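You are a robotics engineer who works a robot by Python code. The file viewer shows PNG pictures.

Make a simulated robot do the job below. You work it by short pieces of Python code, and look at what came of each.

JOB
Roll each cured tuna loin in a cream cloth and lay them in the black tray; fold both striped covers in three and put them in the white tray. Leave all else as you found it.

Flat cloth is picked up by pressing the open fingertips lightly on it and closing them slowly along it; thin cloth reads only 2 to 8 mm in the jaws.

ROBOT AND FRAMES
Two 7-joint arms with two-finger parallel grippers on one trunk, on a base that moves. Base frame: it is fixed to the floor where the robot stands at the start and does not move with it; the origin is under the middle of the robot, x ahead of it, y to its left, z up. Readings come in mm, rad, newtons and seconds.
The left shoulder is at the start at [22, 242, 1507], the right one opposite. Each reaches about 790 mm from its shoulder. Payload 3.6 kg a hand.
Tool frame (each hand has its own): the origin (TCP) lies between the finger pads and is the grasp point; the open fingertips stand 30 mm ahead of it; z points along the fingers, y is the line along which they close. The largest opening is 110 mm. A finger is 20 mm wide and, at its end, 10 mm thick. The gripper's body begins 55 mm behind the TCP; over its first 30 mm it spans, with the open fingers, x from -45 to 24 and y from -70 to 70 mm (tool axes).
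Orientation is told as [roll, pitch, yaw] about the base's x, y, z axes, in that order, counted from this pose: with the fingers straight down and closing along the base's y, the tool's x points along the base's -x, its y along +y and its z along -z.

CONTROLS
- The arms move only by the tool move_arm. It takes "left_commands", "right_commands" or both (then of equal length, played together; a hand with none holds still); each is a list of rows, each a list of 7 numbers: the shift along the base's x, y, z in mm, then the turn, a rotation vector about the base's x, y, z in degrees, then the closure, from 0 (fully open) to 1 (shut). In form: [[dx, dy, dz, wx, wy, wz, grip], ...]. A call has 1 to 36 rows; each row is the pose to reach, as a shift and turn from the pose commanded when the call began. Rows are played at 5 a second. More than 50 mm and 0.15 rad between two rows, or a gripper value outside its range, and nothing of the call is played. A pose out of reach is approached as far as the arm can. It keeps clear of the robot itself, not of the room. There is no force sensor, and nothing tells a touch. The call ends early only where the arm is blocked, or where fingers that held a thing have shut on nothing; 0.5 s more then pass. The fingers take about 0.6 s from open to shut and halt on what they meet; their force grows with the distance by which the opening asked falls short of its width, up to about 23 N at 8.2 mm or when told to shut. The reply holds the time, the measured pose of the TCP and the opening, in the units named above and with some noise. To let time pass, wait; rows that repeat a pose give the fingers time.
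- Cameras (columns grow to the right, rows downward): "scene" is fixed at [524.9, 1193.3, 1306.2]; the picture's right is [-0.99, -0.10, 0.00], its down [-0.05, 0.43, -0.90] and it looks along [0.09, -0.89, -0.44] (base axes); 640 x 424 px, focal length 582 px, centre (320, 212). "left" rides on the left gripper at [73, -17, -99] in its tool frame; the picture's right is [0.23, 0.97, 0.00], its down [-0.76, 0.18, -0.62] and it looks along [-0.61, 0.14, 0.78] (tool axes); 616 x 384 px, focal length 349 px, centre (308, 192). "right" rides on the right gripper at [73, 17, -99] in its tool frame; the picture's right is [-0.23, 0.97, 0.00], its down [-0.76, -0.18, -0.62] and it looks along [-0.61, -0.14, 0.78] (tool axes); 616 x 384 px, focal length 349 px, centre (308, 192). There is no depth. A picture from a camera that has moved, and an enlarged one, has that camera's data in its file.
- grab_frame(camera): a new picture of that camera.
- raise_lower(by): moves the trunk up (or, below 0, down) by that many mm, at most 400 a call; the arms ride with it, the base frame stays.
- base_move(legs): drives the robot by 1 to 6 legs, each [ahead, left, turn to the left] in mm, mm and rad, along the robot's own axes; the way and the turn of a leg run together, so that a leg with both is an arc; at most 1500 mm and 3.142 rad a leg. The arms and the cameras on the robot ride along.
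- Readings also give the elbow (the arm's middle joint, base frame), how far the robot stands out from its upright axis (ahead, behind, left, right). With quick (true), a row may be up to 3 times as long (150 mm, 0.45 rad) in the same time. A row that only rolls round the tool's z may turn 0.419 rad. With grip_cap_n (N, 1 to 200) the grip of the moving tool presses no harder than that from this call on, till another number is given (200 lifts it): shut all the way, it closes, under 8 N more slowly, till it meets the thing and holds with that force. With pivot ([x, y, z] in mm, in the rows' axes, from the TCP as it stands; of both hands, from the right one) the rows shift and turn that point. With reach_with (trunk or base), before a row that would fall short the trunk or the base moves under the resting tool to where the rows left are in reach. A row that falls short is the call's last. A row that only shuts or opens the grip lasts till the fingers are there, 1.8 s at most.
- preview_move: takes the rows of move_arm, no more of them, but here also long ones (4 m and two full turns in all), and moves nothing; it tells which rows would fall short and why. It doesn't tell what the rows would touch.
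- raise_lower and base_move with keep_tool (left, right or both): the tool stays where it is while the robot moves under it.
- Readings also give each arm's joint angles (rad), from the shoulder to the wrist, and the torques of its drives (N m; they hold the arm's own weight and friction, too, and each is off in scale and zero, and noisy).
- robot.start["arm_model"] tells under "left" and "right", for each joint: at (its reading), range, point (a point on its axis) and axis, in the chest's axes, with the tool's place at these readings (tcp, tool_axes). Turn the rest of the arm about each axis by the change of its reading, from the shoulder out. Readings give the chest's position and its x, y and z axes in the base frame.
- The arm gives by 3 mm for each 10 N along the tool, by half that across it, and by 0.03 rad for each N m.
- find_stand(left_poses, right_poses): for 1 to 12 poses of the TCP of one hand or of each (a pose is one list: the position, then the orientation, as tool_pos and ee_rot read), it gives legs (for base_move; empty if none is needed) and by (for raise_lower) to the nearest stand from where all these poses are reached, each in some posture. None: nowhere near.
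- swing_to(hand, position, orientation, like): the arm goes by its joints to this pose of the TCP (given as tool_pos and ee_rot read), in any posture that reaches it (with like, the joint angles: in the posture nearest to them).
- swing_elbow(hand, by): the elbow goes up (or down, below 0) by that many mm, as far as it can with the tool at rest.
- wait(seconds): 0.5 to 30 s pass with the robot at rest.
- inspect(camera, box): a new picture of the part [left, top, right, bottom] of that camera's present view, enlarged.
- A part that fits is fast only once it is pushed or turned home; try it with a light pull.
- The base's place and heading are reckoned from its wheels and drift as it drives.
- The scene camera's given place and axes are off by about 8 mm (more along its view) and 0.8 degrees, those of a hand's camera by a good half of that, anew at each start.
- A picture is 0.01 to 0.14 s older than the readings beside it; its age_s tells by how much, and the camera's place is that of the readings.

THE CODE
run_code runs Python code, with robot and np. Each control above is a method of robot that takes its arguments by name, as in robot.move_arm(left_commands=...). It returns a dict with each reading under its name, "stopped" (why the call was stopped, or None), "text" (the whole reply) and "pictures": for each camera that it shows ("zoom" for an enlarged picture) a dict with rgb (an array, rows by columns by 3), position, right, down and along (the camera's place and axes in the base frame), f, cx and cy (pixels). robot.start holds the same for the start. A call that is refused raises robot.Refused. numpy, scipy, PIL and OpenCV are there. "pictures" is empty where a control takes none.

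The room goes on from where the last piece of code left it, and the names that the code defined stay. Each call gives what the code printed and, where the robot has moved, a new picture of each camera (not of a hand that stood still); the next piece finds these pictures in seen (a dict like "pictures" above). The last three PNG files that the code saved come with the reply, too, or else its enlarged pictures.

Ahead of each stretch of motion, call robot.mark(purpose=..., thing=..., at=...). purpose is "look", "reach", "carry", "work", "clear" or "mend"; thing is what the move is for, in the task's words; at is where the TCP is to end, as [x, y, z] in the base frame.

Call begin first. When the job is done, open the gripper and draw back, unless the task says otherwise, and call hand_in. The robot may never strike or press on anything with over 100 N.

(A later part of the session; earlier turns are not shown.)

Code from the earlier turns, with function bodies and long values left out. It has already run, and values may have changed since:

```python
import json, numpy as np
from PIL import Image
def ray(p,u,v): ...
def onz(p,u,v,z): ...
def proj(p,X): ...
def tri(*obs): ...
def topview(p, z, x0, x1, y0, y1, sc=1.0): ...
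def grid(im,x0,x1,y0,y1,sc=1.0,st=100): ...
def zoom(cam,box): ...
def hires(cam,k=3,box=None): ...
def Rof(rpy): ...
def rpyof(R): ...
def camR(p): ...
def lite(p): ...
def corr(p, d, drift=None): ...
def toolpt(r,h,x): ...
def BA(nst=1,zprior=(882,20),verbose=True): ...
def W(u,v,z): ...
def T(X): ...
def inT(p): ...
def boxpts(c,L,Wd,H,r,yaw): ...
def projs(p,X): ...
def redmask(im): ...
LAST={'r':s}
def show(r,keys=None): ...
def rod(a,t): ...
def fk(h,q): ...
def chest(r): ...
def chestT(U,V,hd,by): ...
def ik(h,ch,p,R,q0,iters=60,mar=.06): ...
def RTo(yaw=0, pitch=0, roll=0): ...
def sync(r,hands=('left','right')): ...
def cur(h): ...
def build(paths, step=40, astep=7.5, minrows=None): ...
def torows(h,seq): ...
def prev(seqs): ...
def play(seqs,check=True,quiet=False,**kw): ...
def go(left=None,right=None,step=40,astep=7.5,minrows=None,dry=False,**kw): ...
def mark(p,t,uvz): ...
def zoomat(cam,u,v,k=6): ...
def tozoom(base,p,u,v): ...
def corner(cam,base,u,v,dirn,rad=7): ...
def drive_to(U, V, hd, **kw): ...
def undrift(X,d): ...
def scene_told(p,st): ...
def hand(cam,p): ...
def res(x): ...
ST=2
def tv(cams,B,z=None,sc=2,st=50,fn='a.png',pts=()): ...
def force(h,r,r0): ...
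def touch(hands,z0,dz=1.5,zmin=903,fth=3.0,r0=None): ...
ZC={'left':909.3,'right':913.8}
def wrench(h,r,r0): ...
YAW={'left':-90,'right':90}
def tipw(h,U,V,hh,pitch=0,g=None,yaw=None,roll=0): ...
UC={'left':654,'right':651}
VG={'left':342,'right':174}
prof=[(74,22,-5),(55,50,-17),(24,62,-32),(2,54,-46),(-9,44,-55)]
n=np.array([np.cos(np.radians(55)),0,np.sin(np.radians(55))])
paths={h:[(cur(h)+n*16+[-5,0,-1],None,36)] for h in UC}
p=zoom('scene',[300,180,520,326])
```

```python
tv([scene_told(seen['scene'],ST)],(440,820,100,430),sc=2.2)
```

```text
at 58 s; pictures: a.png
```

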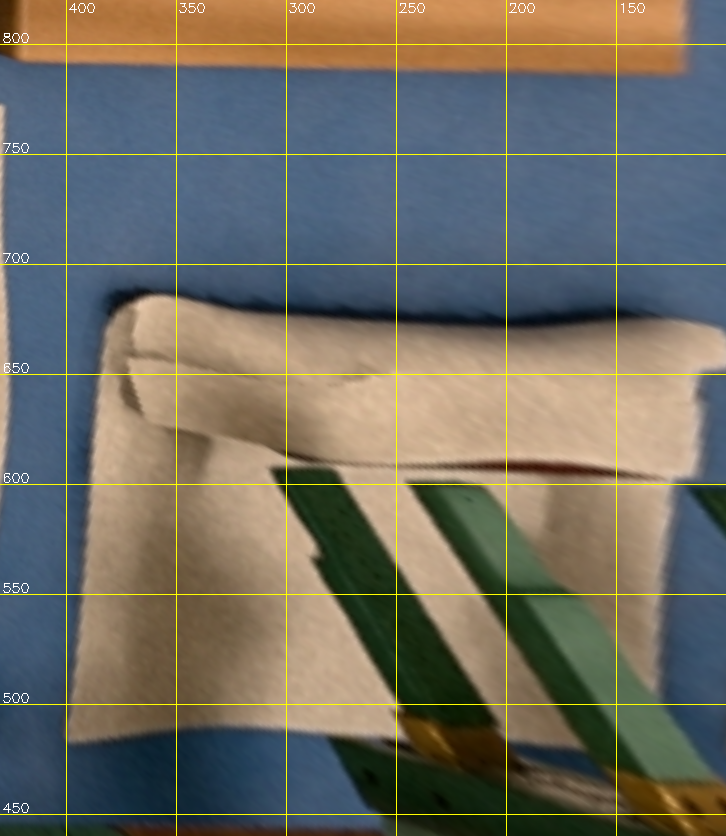

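```python
def land(targets,press=4.5,via=None,step=40,astep=8):
    # targets {hand:(U,V,R,width)}: come down vertically onto the cloth and settle at a light press
    paths={}
    for h,(U,V,R,w) in targets.items():
        paths[h]=(via[h] if via else [])+[((U,V,ZC[h]+14),R,w),((U,V,ZC[h]-press),R,w)]
    n=len(next(iter(paths.values())))
    r=go(**paths,step=[step]*(n-1)+[7],astep=astep)
    fix={}
    for h in targets:
        zm=r[h+'_tool_pos'][2];d=zm-cur(h)[2];print(h,'meas z',zm,'pressed',round(d,1))
    return r
mark('reach','cream cloth',(512,347,909))
via={'left':[((560,345,960),RTo(-90,-25),38)],'right':[((552,178,964),RTo(90,-25),38)]}
r=land({'left':(512,347,RTo(-90),38),'right':(504,180,RTo(90),38)},via=via)
```

```text
t 61.1 stopped None
l: UVz[511.4, 346.0, 910.7] rpyT[-0.3, -0.1, -90.3] w36.2 elb[388.0, 593.0, 1015.0] q[0.48, 0.36, -0.96, 2.07, 1.62, -2.56, 0.62]
r: UVz[503.4, 179.8, 913.0] rpyT[-0.1, -0.1, 89.7] w36.5 elb[351.0, -43.0, 997.0] q[0.37, 0.28, -0.86, 2.09, 2.39, 2.76, 1.39]
base UV [201. 267.] hd -0.022 chest [ 227.  265. 1285.] trunk [-398.0, 365.0]
left meas z 910.7 pressed 5.9
right meas z 913.0 pressed 3.7
at 61 s; pictures: scene, right, left
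```

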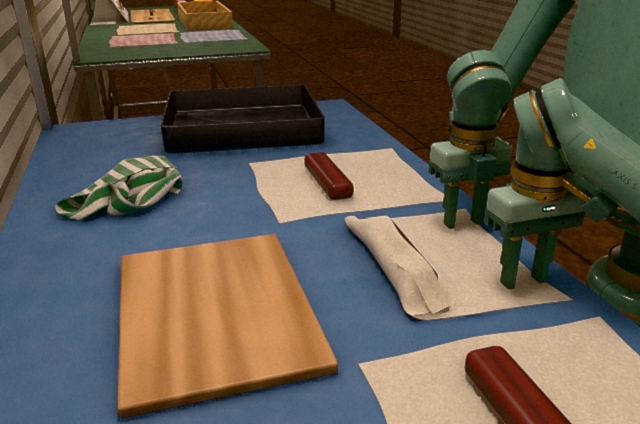

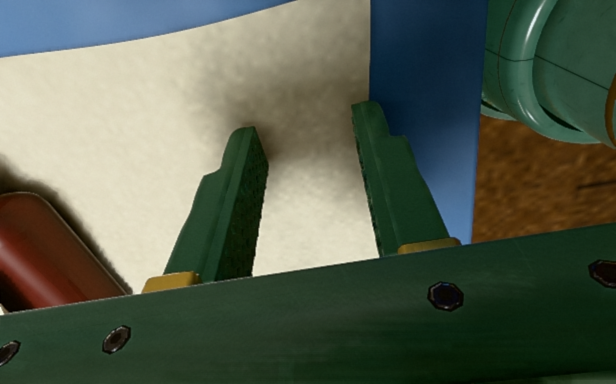

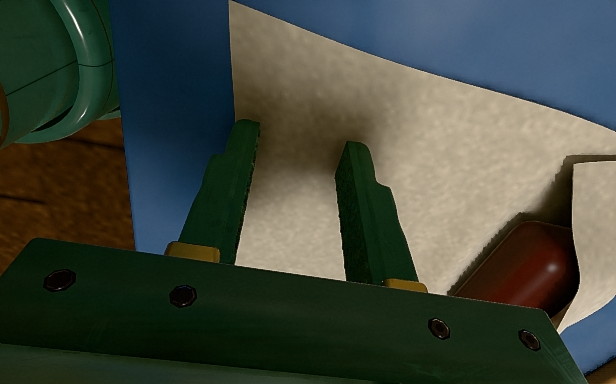

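```python
def pinch(shifts,press=4.7,rows=7):
    r=LAST['r'];paths={}
    for h,sft in shifts.items():
        zm=r[h+'_tool_pos'][2];p=cur(h);p[2]=zm-press
        paths[h]=[(p,None,None),(p+[sft[0],sft[1],0],None,0)]
    return go(**paths,minrows=[1,rows],grip_cap_n=200)
mark('work','cream cloth',(528,347,909))
r=pinch({'left':(16,0),'right':(16,0)})
```

```text
t 63.5 stopped None
l: UVz[526.3, 345.4, 910.8] rpyT[-0.2, -0.1, -90.1] w2.2 elb[405.0, 596.0, 1024.0] q[0.55, 0.38, -0.99, 2.03, 1.61, -2.48, 0.58]
r: UVz[518.0, 181.0, 913.2] rpyT[-0.1, -0.3, 90.1] w5.4 elb[357.0, -37.0, 997.0] q[0.39, 0.26, -0.83, 2.04, 2.41, 2.75, 1.35]
base UV [201. 267.] hd -0.022 chest [ 227.  266. 1284.] trunk [-398.0, 365.0]
at 63 s; pictures: scene, right, left
```

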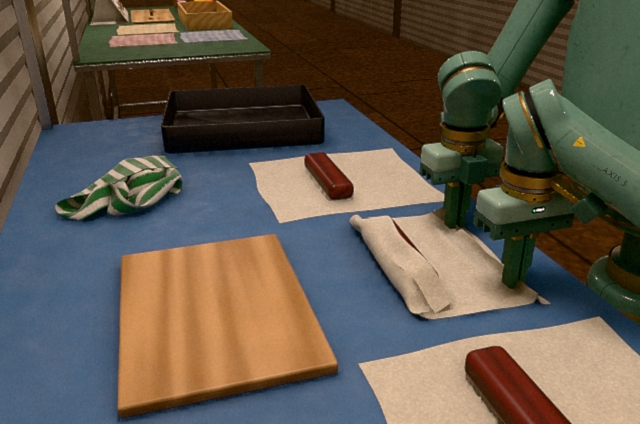

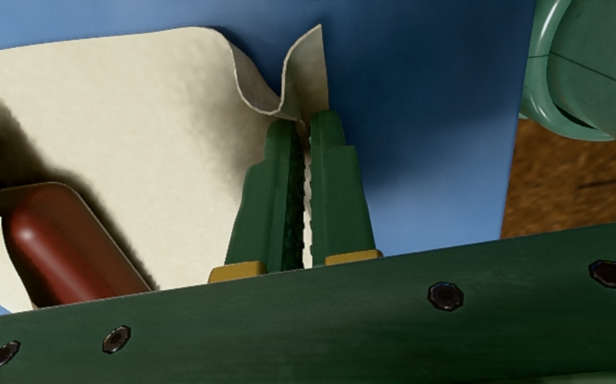

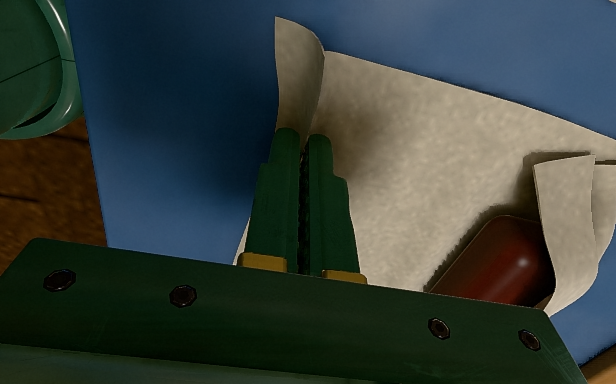

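```python
ZC={'left':910.3,'right':913.3}
UC={'left':650,'right':646};VG={'left':343,'right':178}
prof=[(-112,28,-2),(-82,68,-4),(-24,95,0),(26,79,8),(45,45,15),(42,18,18)]
paths={h:[tipw(h,UC[h]+a,VG[h]+(2 if i<2 else 0),b,c) for i,(a,b,c) in enumerate(prof)] for h in UC}
mark('work','cream cloth',paths['left'][-1][0])
r=go(**paths,step=27,astep=6.5)
p=zoom('scene',[300,180,520,326]);Image.fromarray(p['rgb']).save('a.png')
```

```text
t 66.7 stopped None
l: UVz[700.9, 342.4, 927.8] rpyT[-17.9, -0.2, -90.1] w1.9 elb[521.0, 507.0, 1121.0] q[1.04, 0.09, -0.95, 0.96, 1.84, -2.33, -0.0]
r: UVz[696.6, 177.8, 930.5] rpyT[17.9, 0.1, 90.2] w1.9 elb[494.0, 53.0, 1098.0] q[0.93, -0.06, -0.58, 0.95, 2.6, 2.63, 1.01]
base UV [201. 267.] hd -0.022 chest [ 229.  265. 1285.] trunk [-398.0, 365.0]
at 67 s; pictures: scene, right, left, a.png
```

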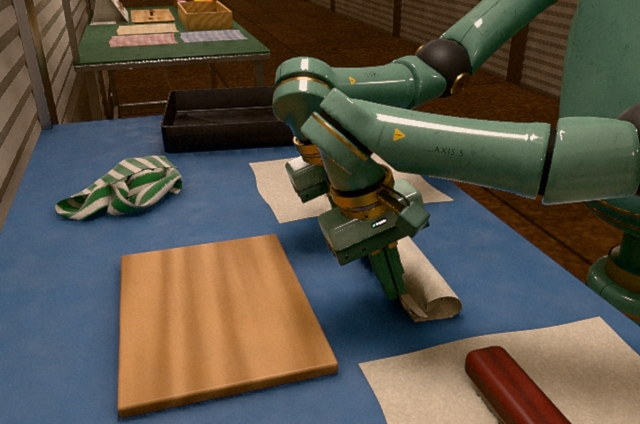

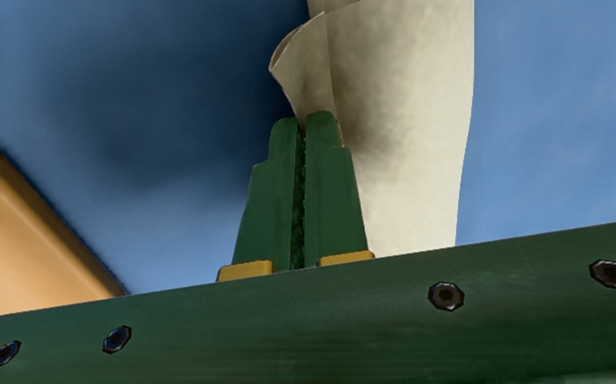

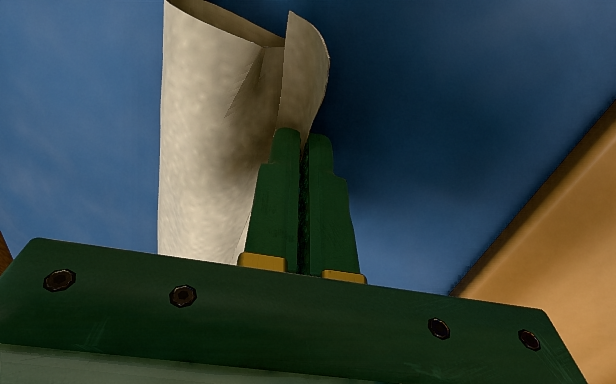

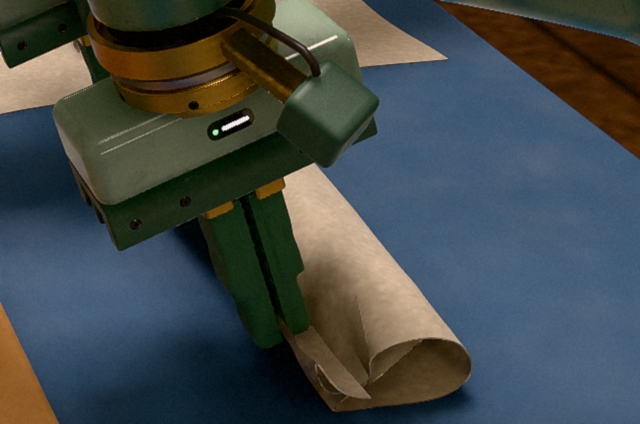

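```python
mark('clear','cream cloth',(725,370,990))
paths={}
for h,sg in(('left',1),('right',-1)):
    p=cur(h);paths[h]=[(p+[16,0,-3],RTo(YAW[h],12),30),(p+[36,0,2],RTo(YAW[h],4),36),((725,VG[h]+sg*30,990),RTo(YAW[h]),38)]
r=go(**paths,step=[10,12,35])
p=zoom('scene',[330,190,500,336]);Image.fromarray(p['rgb']).save('a.png')
```

```text
t 68.7 stopped None
l: UVz[724.6, 372.2, 989.8] rpyT[0.0, -0.1, -90.0] w39.0 elb[516.0, 566.0, 1124.0] q[1.04, 0.28, -0.92, 1.37, 1.74, -2.31, 0.1]
r: UVz[724.4, 148.2, 991.3] rpyT[0.0, 0.0, 90.2] w38.7 elb[487.0, 13.0, 1086.0] q[0.88, 0.07, -0.56, 1.34, 2.51, 2.66, 1.02]
base UV [201. 267.] hd -0.022 chest [ 229.  265. 1285.] trunk [-398.0, 365.0]
at 69 s; pictures: scene, right, left, a.png
```

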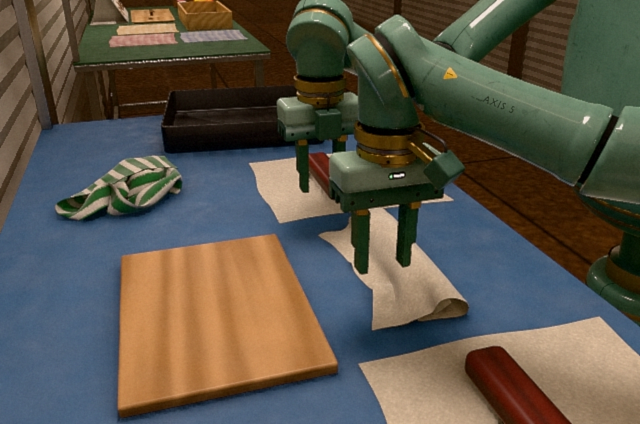

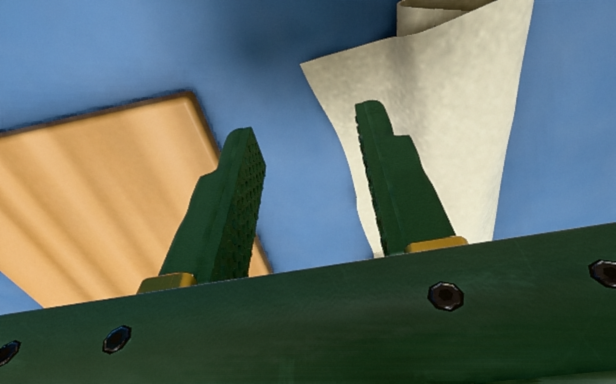

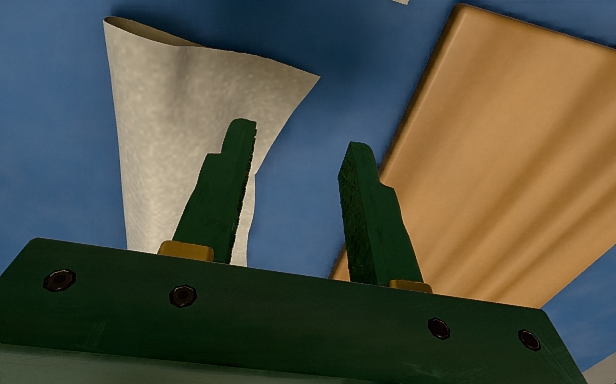

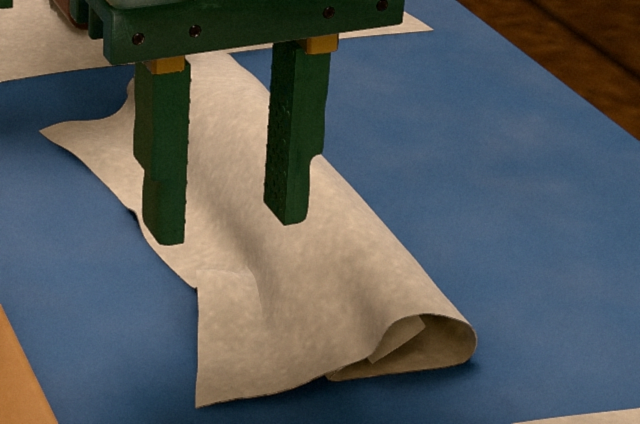

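```python
mark('reach','cream cloth',(750,645,909))
r=drive_to(200,565,-0.018)
```

```text
t 71.1 stopped None
l: UVz[723.2, 674.3, 989.3] rpyT[-0.1, -0.1, -90.0] w39.0 elb[513.0, 868.0, 1124.0] q[1.04, 0.28, -0.92, 1.37, 1.74, -2.31, 0.1]
r: UVz[723.7, 450.1, 990.3] rpyT[0.0, 0.0, 90.2] w38.7 elb[485.0, 316.0, 1086.0] q[0.88, 0.06, -0.56, 1.34, 2.51, 2.66, 1.02]
base UV [199. 570.] hd -0.017 chest [ 227.  567. 1285.] trunk [-398.0, 365.0]
at 71 s; pictures: scene, right, left
```

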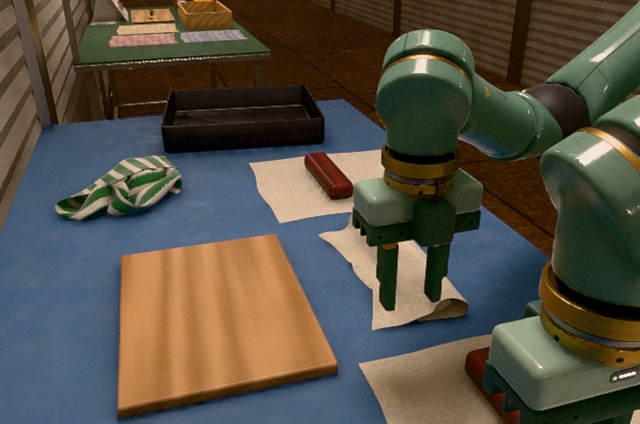

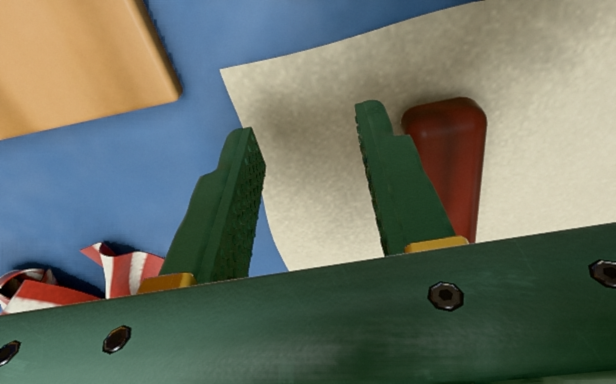

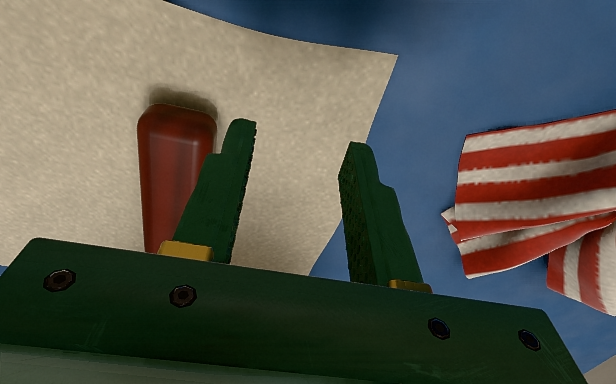

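```python
L4=seen['left'];R4=seen['right']
def tv2(cams,zs,B,sc=2,st=50,fn='a.png'):
    Image.fromarray(np.hstack([grid(topview(q,z,*B,sc=sc),*B,sc=sc,st=st) for q,z in zip(cams,zs)])).save(fn)
tv2([hand('left',L4),hand('right',R4)],[ZC['left']-30.5,ZC['right']-30.5],(440,1000,400,740),sc=1.7)
```

```text
at 71 s; pictures: a.png
```

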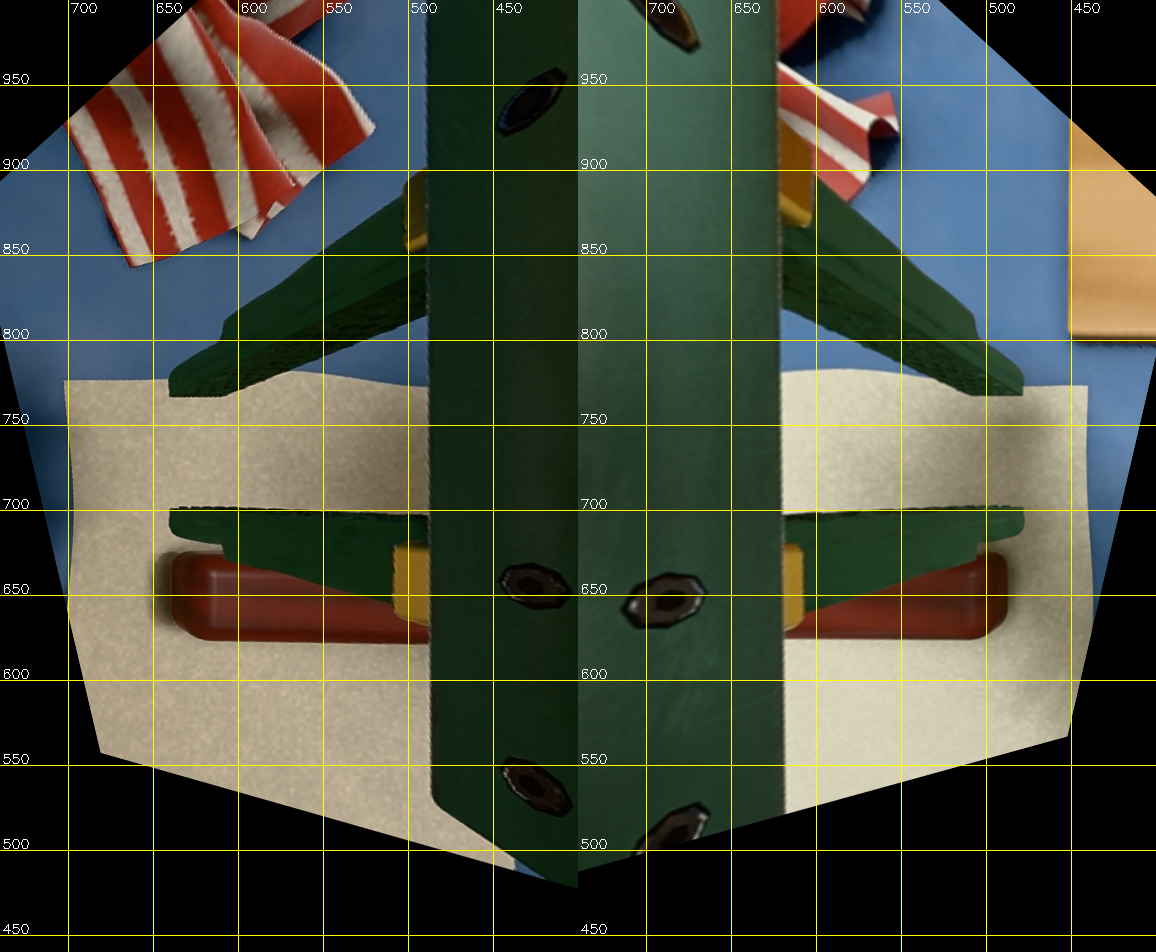

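```python
sync(LAST['r'])
ZC={'left':909.3,'right':913.5}
mark('reach','cream cloth',(753,653,909))
r=land({'left':(753,653,RTo(-90,-.2),38),'right':(749,487,RTo(90,-.2),38)})
mark('work','cream cloth',(737,653,909))
r=pinch({'left':(-16,0),'right':(-16,0)})
```

```text
t 73.0 stopped None
l: UVz[752.4, 653.1, 909.1] rpyT[-0.1, -0.2, -90.1] w36.2 elb[513.0, 814.0, 1112.0] q[1.01, 0.1, -0.92, 0.97, 1.38, -1.95, -0.28]
r: UVz[748.8, 488.1, 913.7] rpyT[-0.4, 0.0, 90.0] w37.8 elb[476.0, 391.0, 1086.0] q[0.85, -0.2, -0.31, 0.94, 2.48, 2.14, 1.18]
base UV [199. 570.] hd -0.017 chest [ 226.  568. 1285.] trunk [-398.0, 365.0]
left meas z 909.1 pressed 4.3
right meas z 913.7 pressed 4.7
t 75.2 stopped None
l: UVz[737.0, 652.4, 909.4] rpyT[0.4, -0.1, -90.2] w1.9 elb[504.0, 826.0, 1101.0] q[0.96, 0.14, -0.92, 1.1, 1.4, -2.0, -0.2]
r: UVz[733.3, 489.5, 913.8] rpyT[-0.7, -0.1, 90.1] w2.2 elb[465.0, 381.0, 1070.0] q[0.79, -0.16, -0.38, 1.07, 2.49, 2.22, 1.18]
base UV [199. 570.] hd -0.017 chest [ 226.  568. 1285.] trunk [-398.0, 365.0]
at 75 s; pictures: scene, right, left
```

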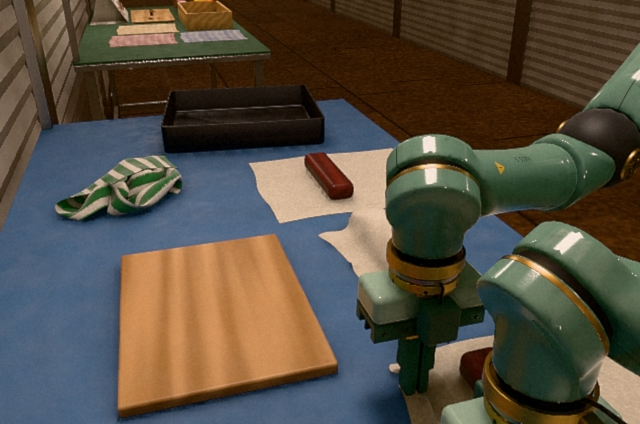

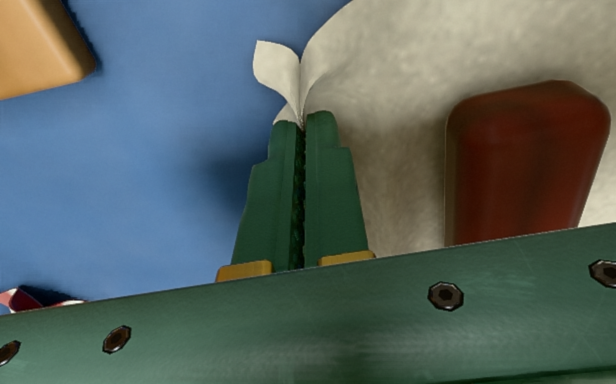

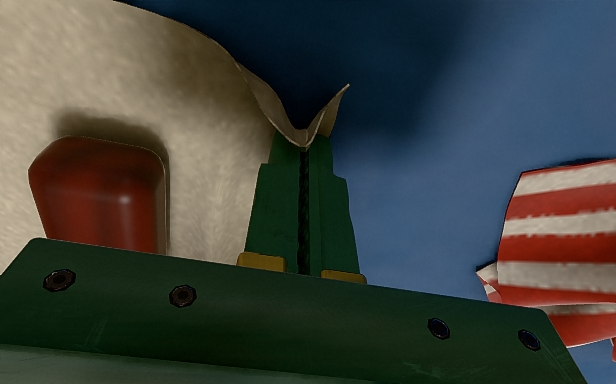

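```python
UC={'left':655,'right':654};VG={'left':652,'right':488}
def flap1(UC,VG):
    prof=[(74,22,-3),(55,50,-9),(24,62,-16),(0,54,-22),(-12,42,-27)]
    paths={h:[tipw(h,UC[h]+a,VG[h],b,c) for a,b,c in prof] for h in UC}
    mark('work','cream cloth',paths['left'][-1][0])
    r=go(**paths,step=25,astep=6.5,quiet=True)
    paths={}
    for h in UC:
        p=cur(h);d=np.array([-np.cos(np.radians(27)),0,np.sin(np.radians(27))*-1])
        d=np.array([-np.cos(np.radians(27)),0,-np.sin(np.radians(27))])
        paths[h]=[(p+d*15,None,30),(p+d*15+[-24,0,-3],None,36),(p+d*15+[-50,0,4],RTo(YAW[h],-22),38)]
    mark('clear','cream cloth',paths['left'][-1][0])
    return go(**paths,step=[8,12,20])
r=flap1(UC,VG)
```

```text
t 79.5 stopped None
l: UVz[565.7, 653.0, 945.9] rpyT[22.1, 0.0, -90.1] w36.8 elb[412.0, 919.0, 1039.0] q[0.61, 0.45, -1.1, 2.18, 1.19, -2.31, 0.5]
r: UVz[564.7, 488.7, 949.6] rpyT[-22.2, 0.1, 89.9] w37.1 elb[318.0, 310.0, 980.0] q[0.25, 0.11, -0.72, 2.15, 2.12, 2.47, 1.3]
base UV [199. 570.] hd -0.017 chest [ 227.  568. 1285.] trunk [-398.0, 365.0]
at 79 s; pictures: scene, right, left
```

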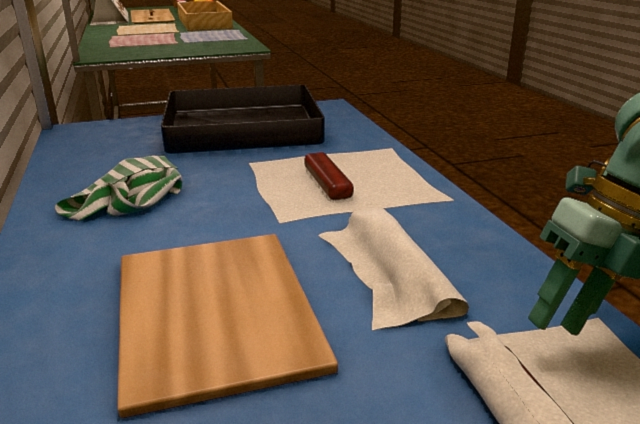

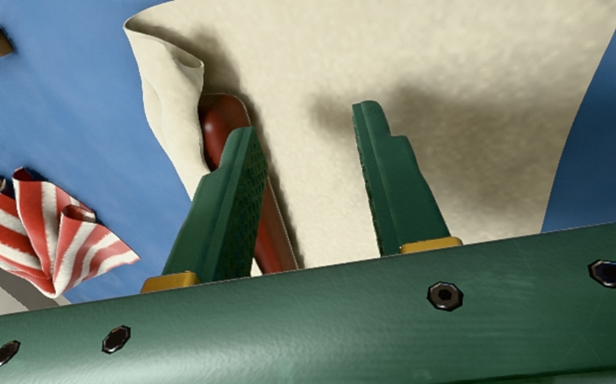

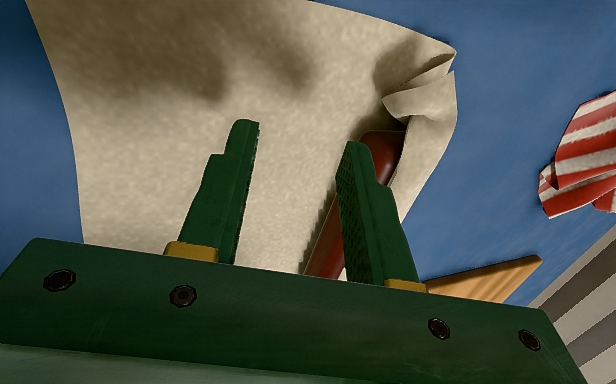

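```python
L4=seen['left'];R4=seen['right']
tv2([hand('left',L4),hand('right',R4)],[ZC['left']-30.5,ZC['right']-30.5],(440,760,400,740),sc=1.7)
p=zoom('scene',[420,290,640,424]);Image.fromarray(p['rgb']).save('b.png')
```

```text
at 79 s; pictures: a.png, b.png
```

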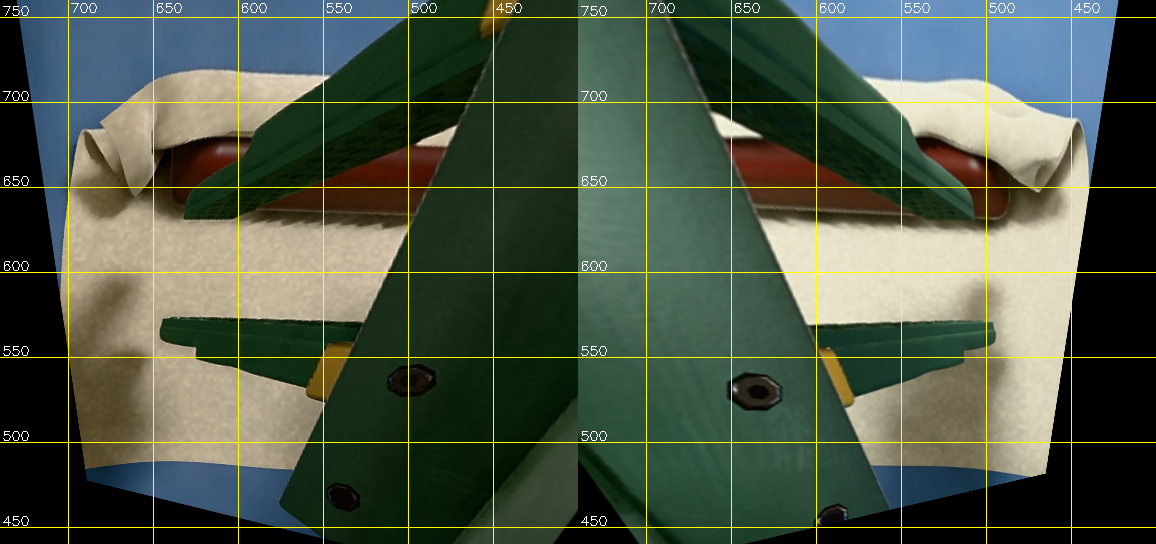

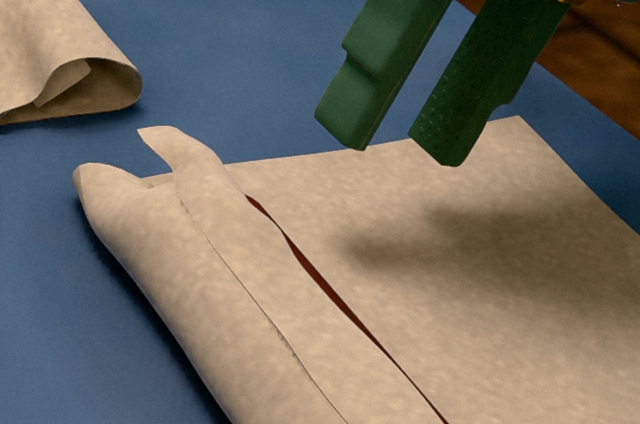

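```python
ZC={'left':910.5,'right':913.2}
mark('reach','cream cloth',(512,655,910))
r=land({'left':(512,656,RTo(-90),38),'right':(505,490,RTo(90),38)})
mark('work','cream cloth',(528,656,910))
r=pinch({'left':(17,0),'right':(17,0)})
```

```text
t 81.0 stopped None
l: UVz[511.5, 656.6, 910.7] rpyT[-0.2, -0.1, -90.0] w36.8 elb[402.0, 916.0, 1032.0] q[0.56, 0.44, -1.04, 2.08, 1.61, -2.42, 0.59]
r: UVz[504.5, 490.7, 913.0] rpyT[0.0, -0.1, 90.2] w37.1 elb[353.0, 268.0, 997.0] q[0.38, 0.25, -0.87, 2.06, 2.38, 2.77, 1.38]
base UV [199. 570.] hd -0.017 chest [ 226.  567. 1285.] trunk [-398.0, 365.0]
left meas z 910.7 pressed 4.7
right meas z 913.0 pressed 4.3
t 83.2 stopped None
l: UVz[526.6, 656.1, 910.6] rpyT[0.1, -0.2, -89.8] w5.8 elb[408.0, 912.0, 1033.0] q[0.58, 0.42, -1.02, 2.04, 1.6, -2.4, 0.55]
r: UVz[520.0, 491.4, 913.2] rpyT[0.2, -0.3, 90.1] w6.1 elb[360.0, 274.0, 998.0] q[0.4, 0.23, -0.83, 2.01, 2.4, 2.75, 1.35]
base UV [199. 570.] hd -0.017 chest [ 225.  568. 1285.] trunk [-398.0, 365.0]
at 83 s; pictures: scene, right, left
```

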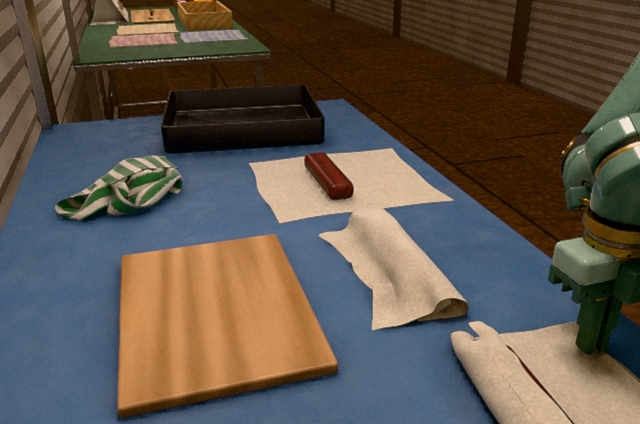

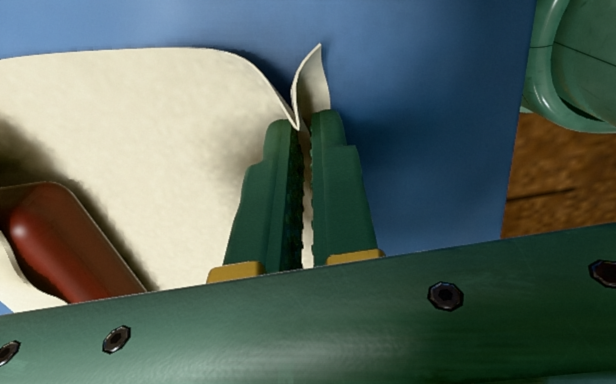

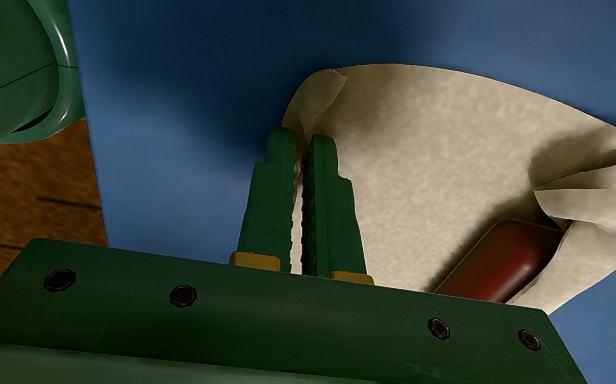

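```python
def flap2(UC,VG,end):
    prof=[(-112,28,-2),(-82,68,-4),(-24,95,0),(26,79,8),(45,45,15),(42,17,18)]
    paths={h:[tipw(h,UC[h]+a,VG[h]+(2 if i<2 else 0),b,c) for i,(a,b,c) in enumerate(prof)] for h in UC}
    mark('work','cream cloth',paths['left'][-1][0])
    r=go(**paths,step=27,astep=6.5,quiet=True);print(r['left_gripper_width'],r['right_gripper_width'])
    mark('clear','cream cloth',end['left'][0])
    paths={}
    for h in UC:
        p=cur(h);paths[h]=[(p+[16,0,-3],RTo(YAW[h],12),30),(p+[36,0,2],RTo(YAW[h],4),36),(p+[30,0,45],RTo(YAW[h]),45),end[h]]
    return go(**paths,step=[10,12,30,40])
ZC={'left':910.3,'right':913.3}
r=flap2({'left':651,'right':647},{'left':653,'right':488},{'left':((680,650,1000),RTo(-90),76),'right':((680,430,1000),RTo(90),76)})
```

```text
1.6 1.9
t 89.3 stopped None
l: UVz[679.4, 651.2, 1000.4] rpyT[0.3, 0.1, -90.0] w75.8 elb[509.0, 876.0, 1121.0] q[1.03, 0.31, -1.0, 1.57, 1.85, -2.39, 0.34]
r: UVz[679.7, 430.7, 1000.2] rpyT[-0.4, -0.1, 90.3] w75.8 elb[468.0, 268.0, 1074.0] q[0.82, 0.23, -0.64, 1.61, 2.51, 2.86, 1.0]
base UV [199. 570.] hd -0.017 chest [ 227.  567. 1285.] trunk [-398.0, 365.0]
at 89 s; pictures: scene, right, left
```

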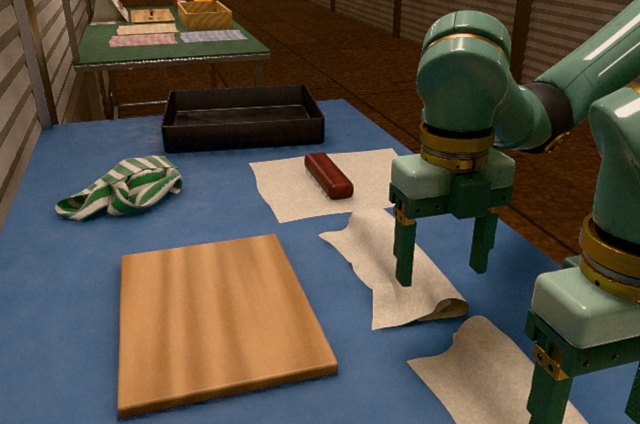

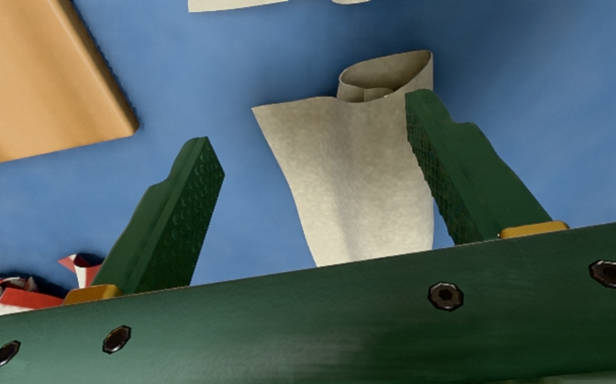

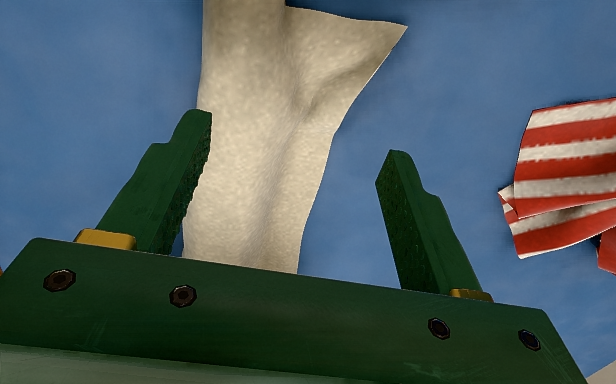

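```python
L4=seen['left'];R4=seen['right']
mark('reach','cured tuna loin rolled in its cream cloth',(650,566,918))
r=go(left=[((652,590,990),RTo(-90),76)],right=[((652,240,995),RTo(90),76)],step=42)
L5=robot.grab_frame(camera='left')['pictures']['left'];R5=robot.grab_frame(camera='right')['pictures']['right']
ims=[grid(topview(hand('left',L5),ZC['left']-30+20,560,760,400,740,sc=2.5),560,760,400,740,sc=2.5,st=25),grid(topview(hand('right',R5),ZC['right']-30+20,560,760,100,440,sc=2.5),560,760,100,440,sc=2.5,st=25)]
Image.fromarray(np.vstack(ims)).save('a.png')
```

```text
t 90.7 stopped None
l: UVz[651.5, 590.3, 990.1] rpyT[0.1, 0.1, -90.0] w75.8 elb[514.0, 837.0, 1116.0] q[1.04, 0.19, -1.09, 1.56, 1.82, -2.36, 0.46]
r: UVz[652.1, 240.3, 994.3] rpyT[-0.1, -0.3, 90.2] w75.8 elb[398.0, 152.0, 1073.0] q[0.62, 0.61, -0.33, 1.75, 2.72, 2.77, 0.77]
base UV [199. 570.] hd -0.017 chest [ 227.  567. 1284.] trunk [-398.0, 365.0]
at 91 s; pictures: scene, right, left, a.png
```

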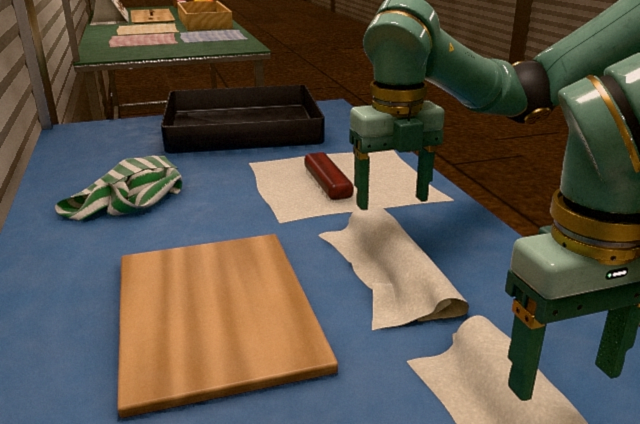

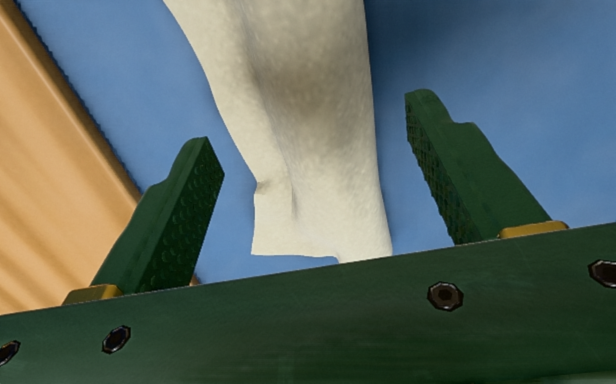

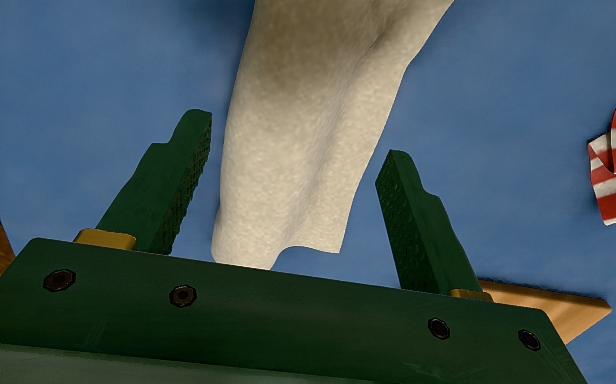

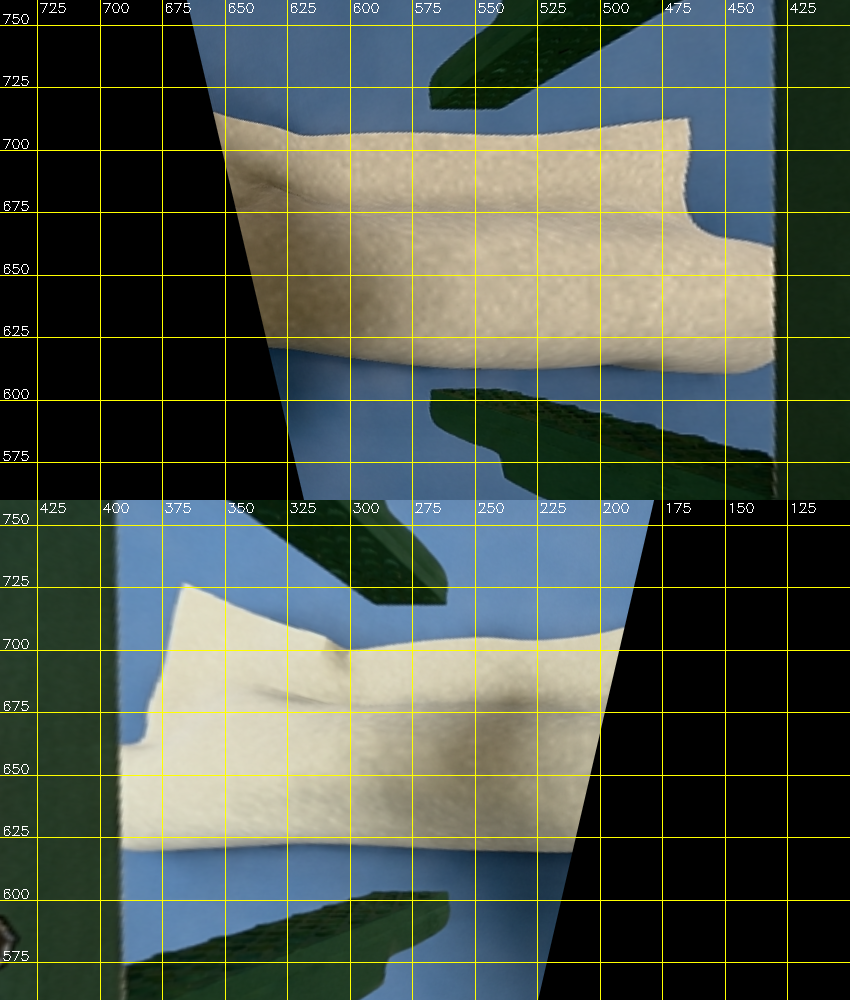

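```python
ZC={'left':909.8,'right':913.5}
r=go(left=[((646,567,955),RTo(-90),78),((646,566,ZC['left']+5),RTo(-90),78)],right=[((649,261,958),RTo(90),78),((649,262,ZC['right']+5),RTo(90),78)],step=[30,16],quiet=True)
r=go(left=[(None,None,0)],right=[(None,None,0)],grip_cap_n=9)
```

```text
t 94.4 stopped None
l: UVz[645.9, 566.9, 914.8] rpyT[-0.2, 0.1, -90.0] w49.9 elb[487.0, 807.0, 1078.0] q[0.88, 0.09, -1.08, 1.4, 1.5, -2.17, 0.24]
r: UVz[648.8, 262.4, 918.0] rpyT[0.2, 0.0, 90.1] w49.9 elb[377.0, 206.0, 1027.0] q[0.47, 0.4, -0.23, 1.66, 2.62, 2.54, 0.81]
base UV [199. 570.] hd -0.017 chest [ 227.  567. 1285.] trunk [-398.0, 365.0]
at 94 s; pictures: scene, right, left
```

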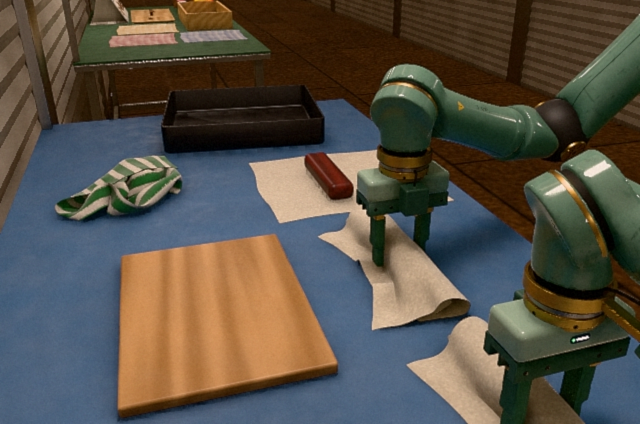

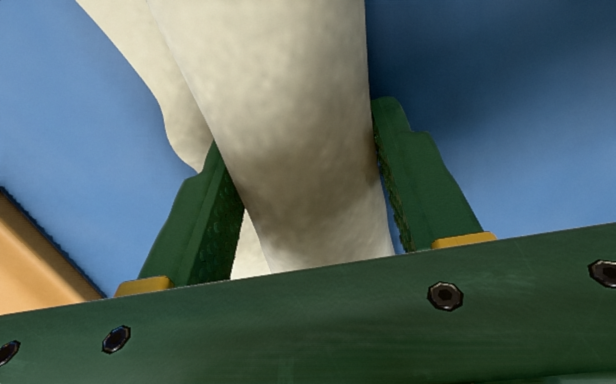

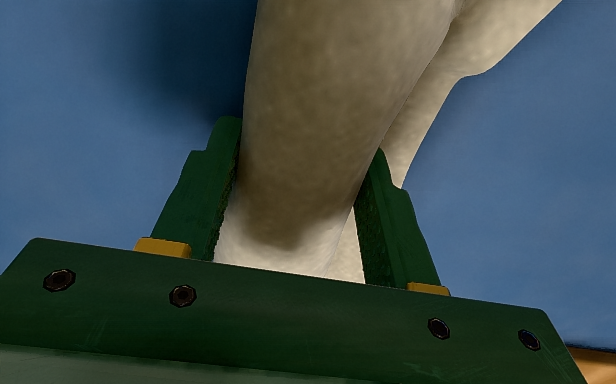

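```python
mark('carry','cured tuna loins rolled in cream cloths',(735,-450,1035))
pl=[((648,572,985),RTo(-95),None),((690,770,1035),RTo(-187),None)]
pr=[((650,266,988),RTo(85),None),((710,470,1038),RTo(-7),None)]
r=go(left=pl,right=pr,step=[22,40],astep=8.2)
```

```text
t 98.6 stopped None
l: UVz[690.1, 771.2, 1035.2] rpyT[0.0, 0.1, 173.1] w49.9 elb[487.0, 963.0, 1147.0] q[1.05, 0.6, -0.9, 1.68, 2.03, -2.42, -1.48]
r: UVz[710.4, 471.0, 1038.2] rpyT[0.2, 0.2, -6.7] w49.9 elb[504.0, 304.0, 1112.0] q[0.99, 0.11, -0.69, 1.43, 2.52, 2.88, 2.7]
base UV [199. 570.] hd -0.017 chest [ 228.  567. 1285.] trunk [-398.0, 365.0]
at 99 s; pictures: scene, right, left
```

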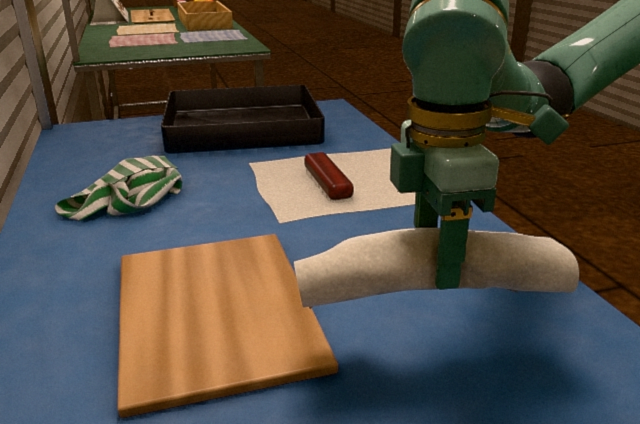

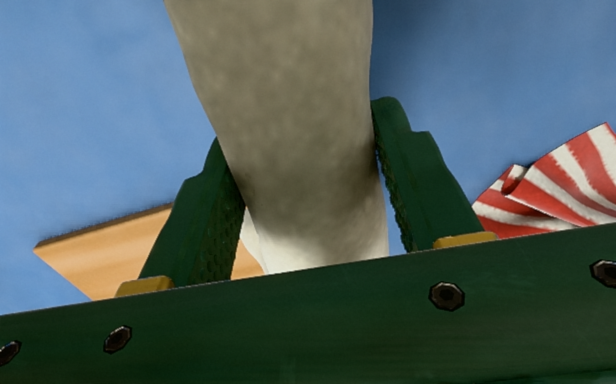

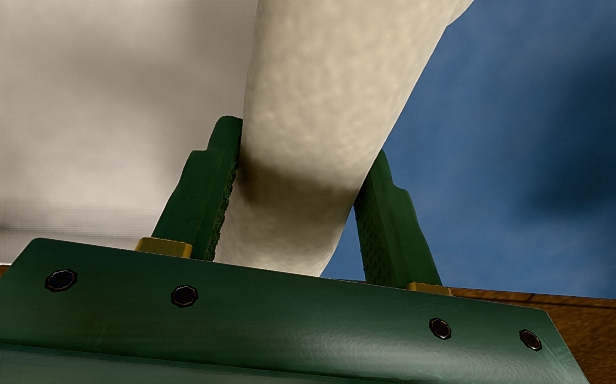

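```python
r=drive_to(200,-380,-0.017)
p=zoom('scene',[150,30,360,170]);Image.fromarray(p['rgb']).resize((1280,848)).save('a.png');SZ=p
```

```text
t 124.5 stopped None
l: UVz[687.1, -180.7, 1035.1] rpyT[0.1, 0.1, 172.7] w49.9 elb[485.0, 13.0, 1147.0] q[1.05, 0.6, -0.9, 1.68, 2.03, -2.42, -1.48]
r: UVz[704.8, -480.7, 1037.9] rpyT[0.3, 0.2, -7.1] w49.9 elb[497.0, -646.0, 1111.0] q[0.99, 0.11, -0.69, 1.43, 2.52, 2.88, 2.69]
base UV [ 194. -381.] hd -0.023 chest [ 223. -381. 1285.] trunk [-398.0, 365.0]
at 125 s; pictures: scene, right, left, a.png
```

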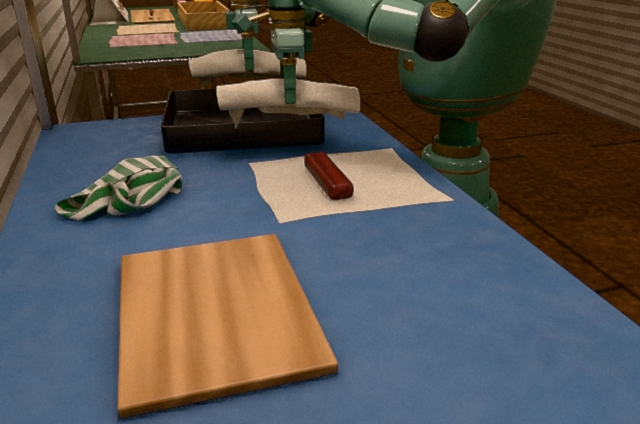

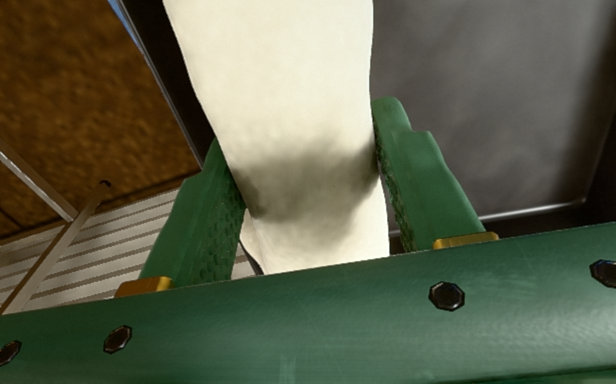

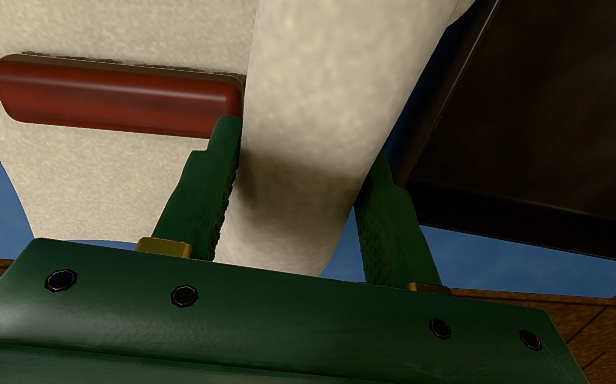

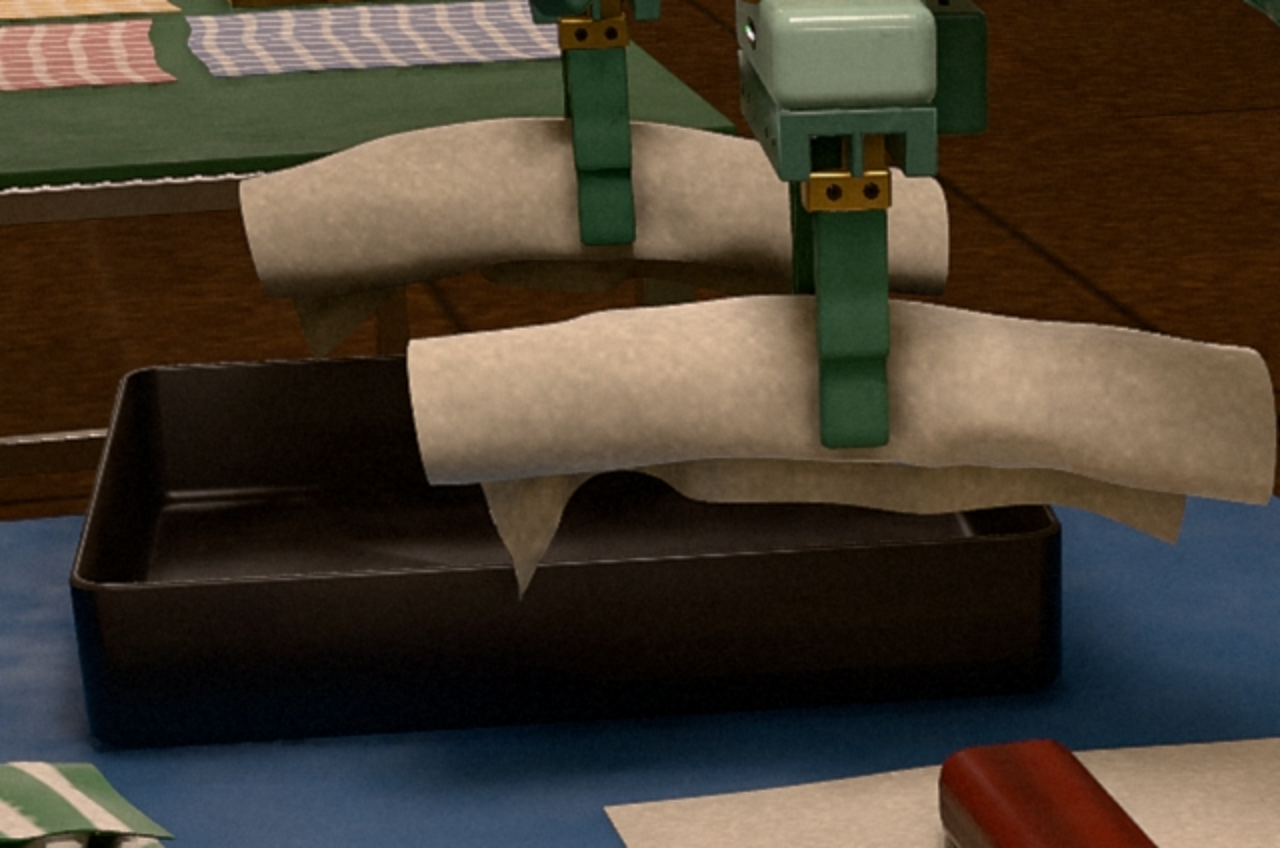

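```python
L6=seen['left'];R6=seen['right'];r6=LAST['r']
def gam(q,g=.5):
    q=dict(q);q['rgb']=(255*(q['rgb']/255.)**g).astype('u1');return q
tv2([gam(hand('left',L6)),gam(hand('right',R6))],[880+60,883+60],(500,980,-600,-200),sc=1.6)
for h,x,uv in [('left',(0,-33,30),(855,447)),('right',(0,33,30),(607,245))]:
    X=toolpt(r6,h,x);print(T(X),proj(scene_told(SZ,2),T(X))*2,uv)
```

```text
[ 691.313 -148.074 1005.034] [845.187 442.478] (855, 447)
[ 708.796 -447.787 1008.066] [595.85  237.902] (607, 245)
at 125 s; pictures: a.png
```

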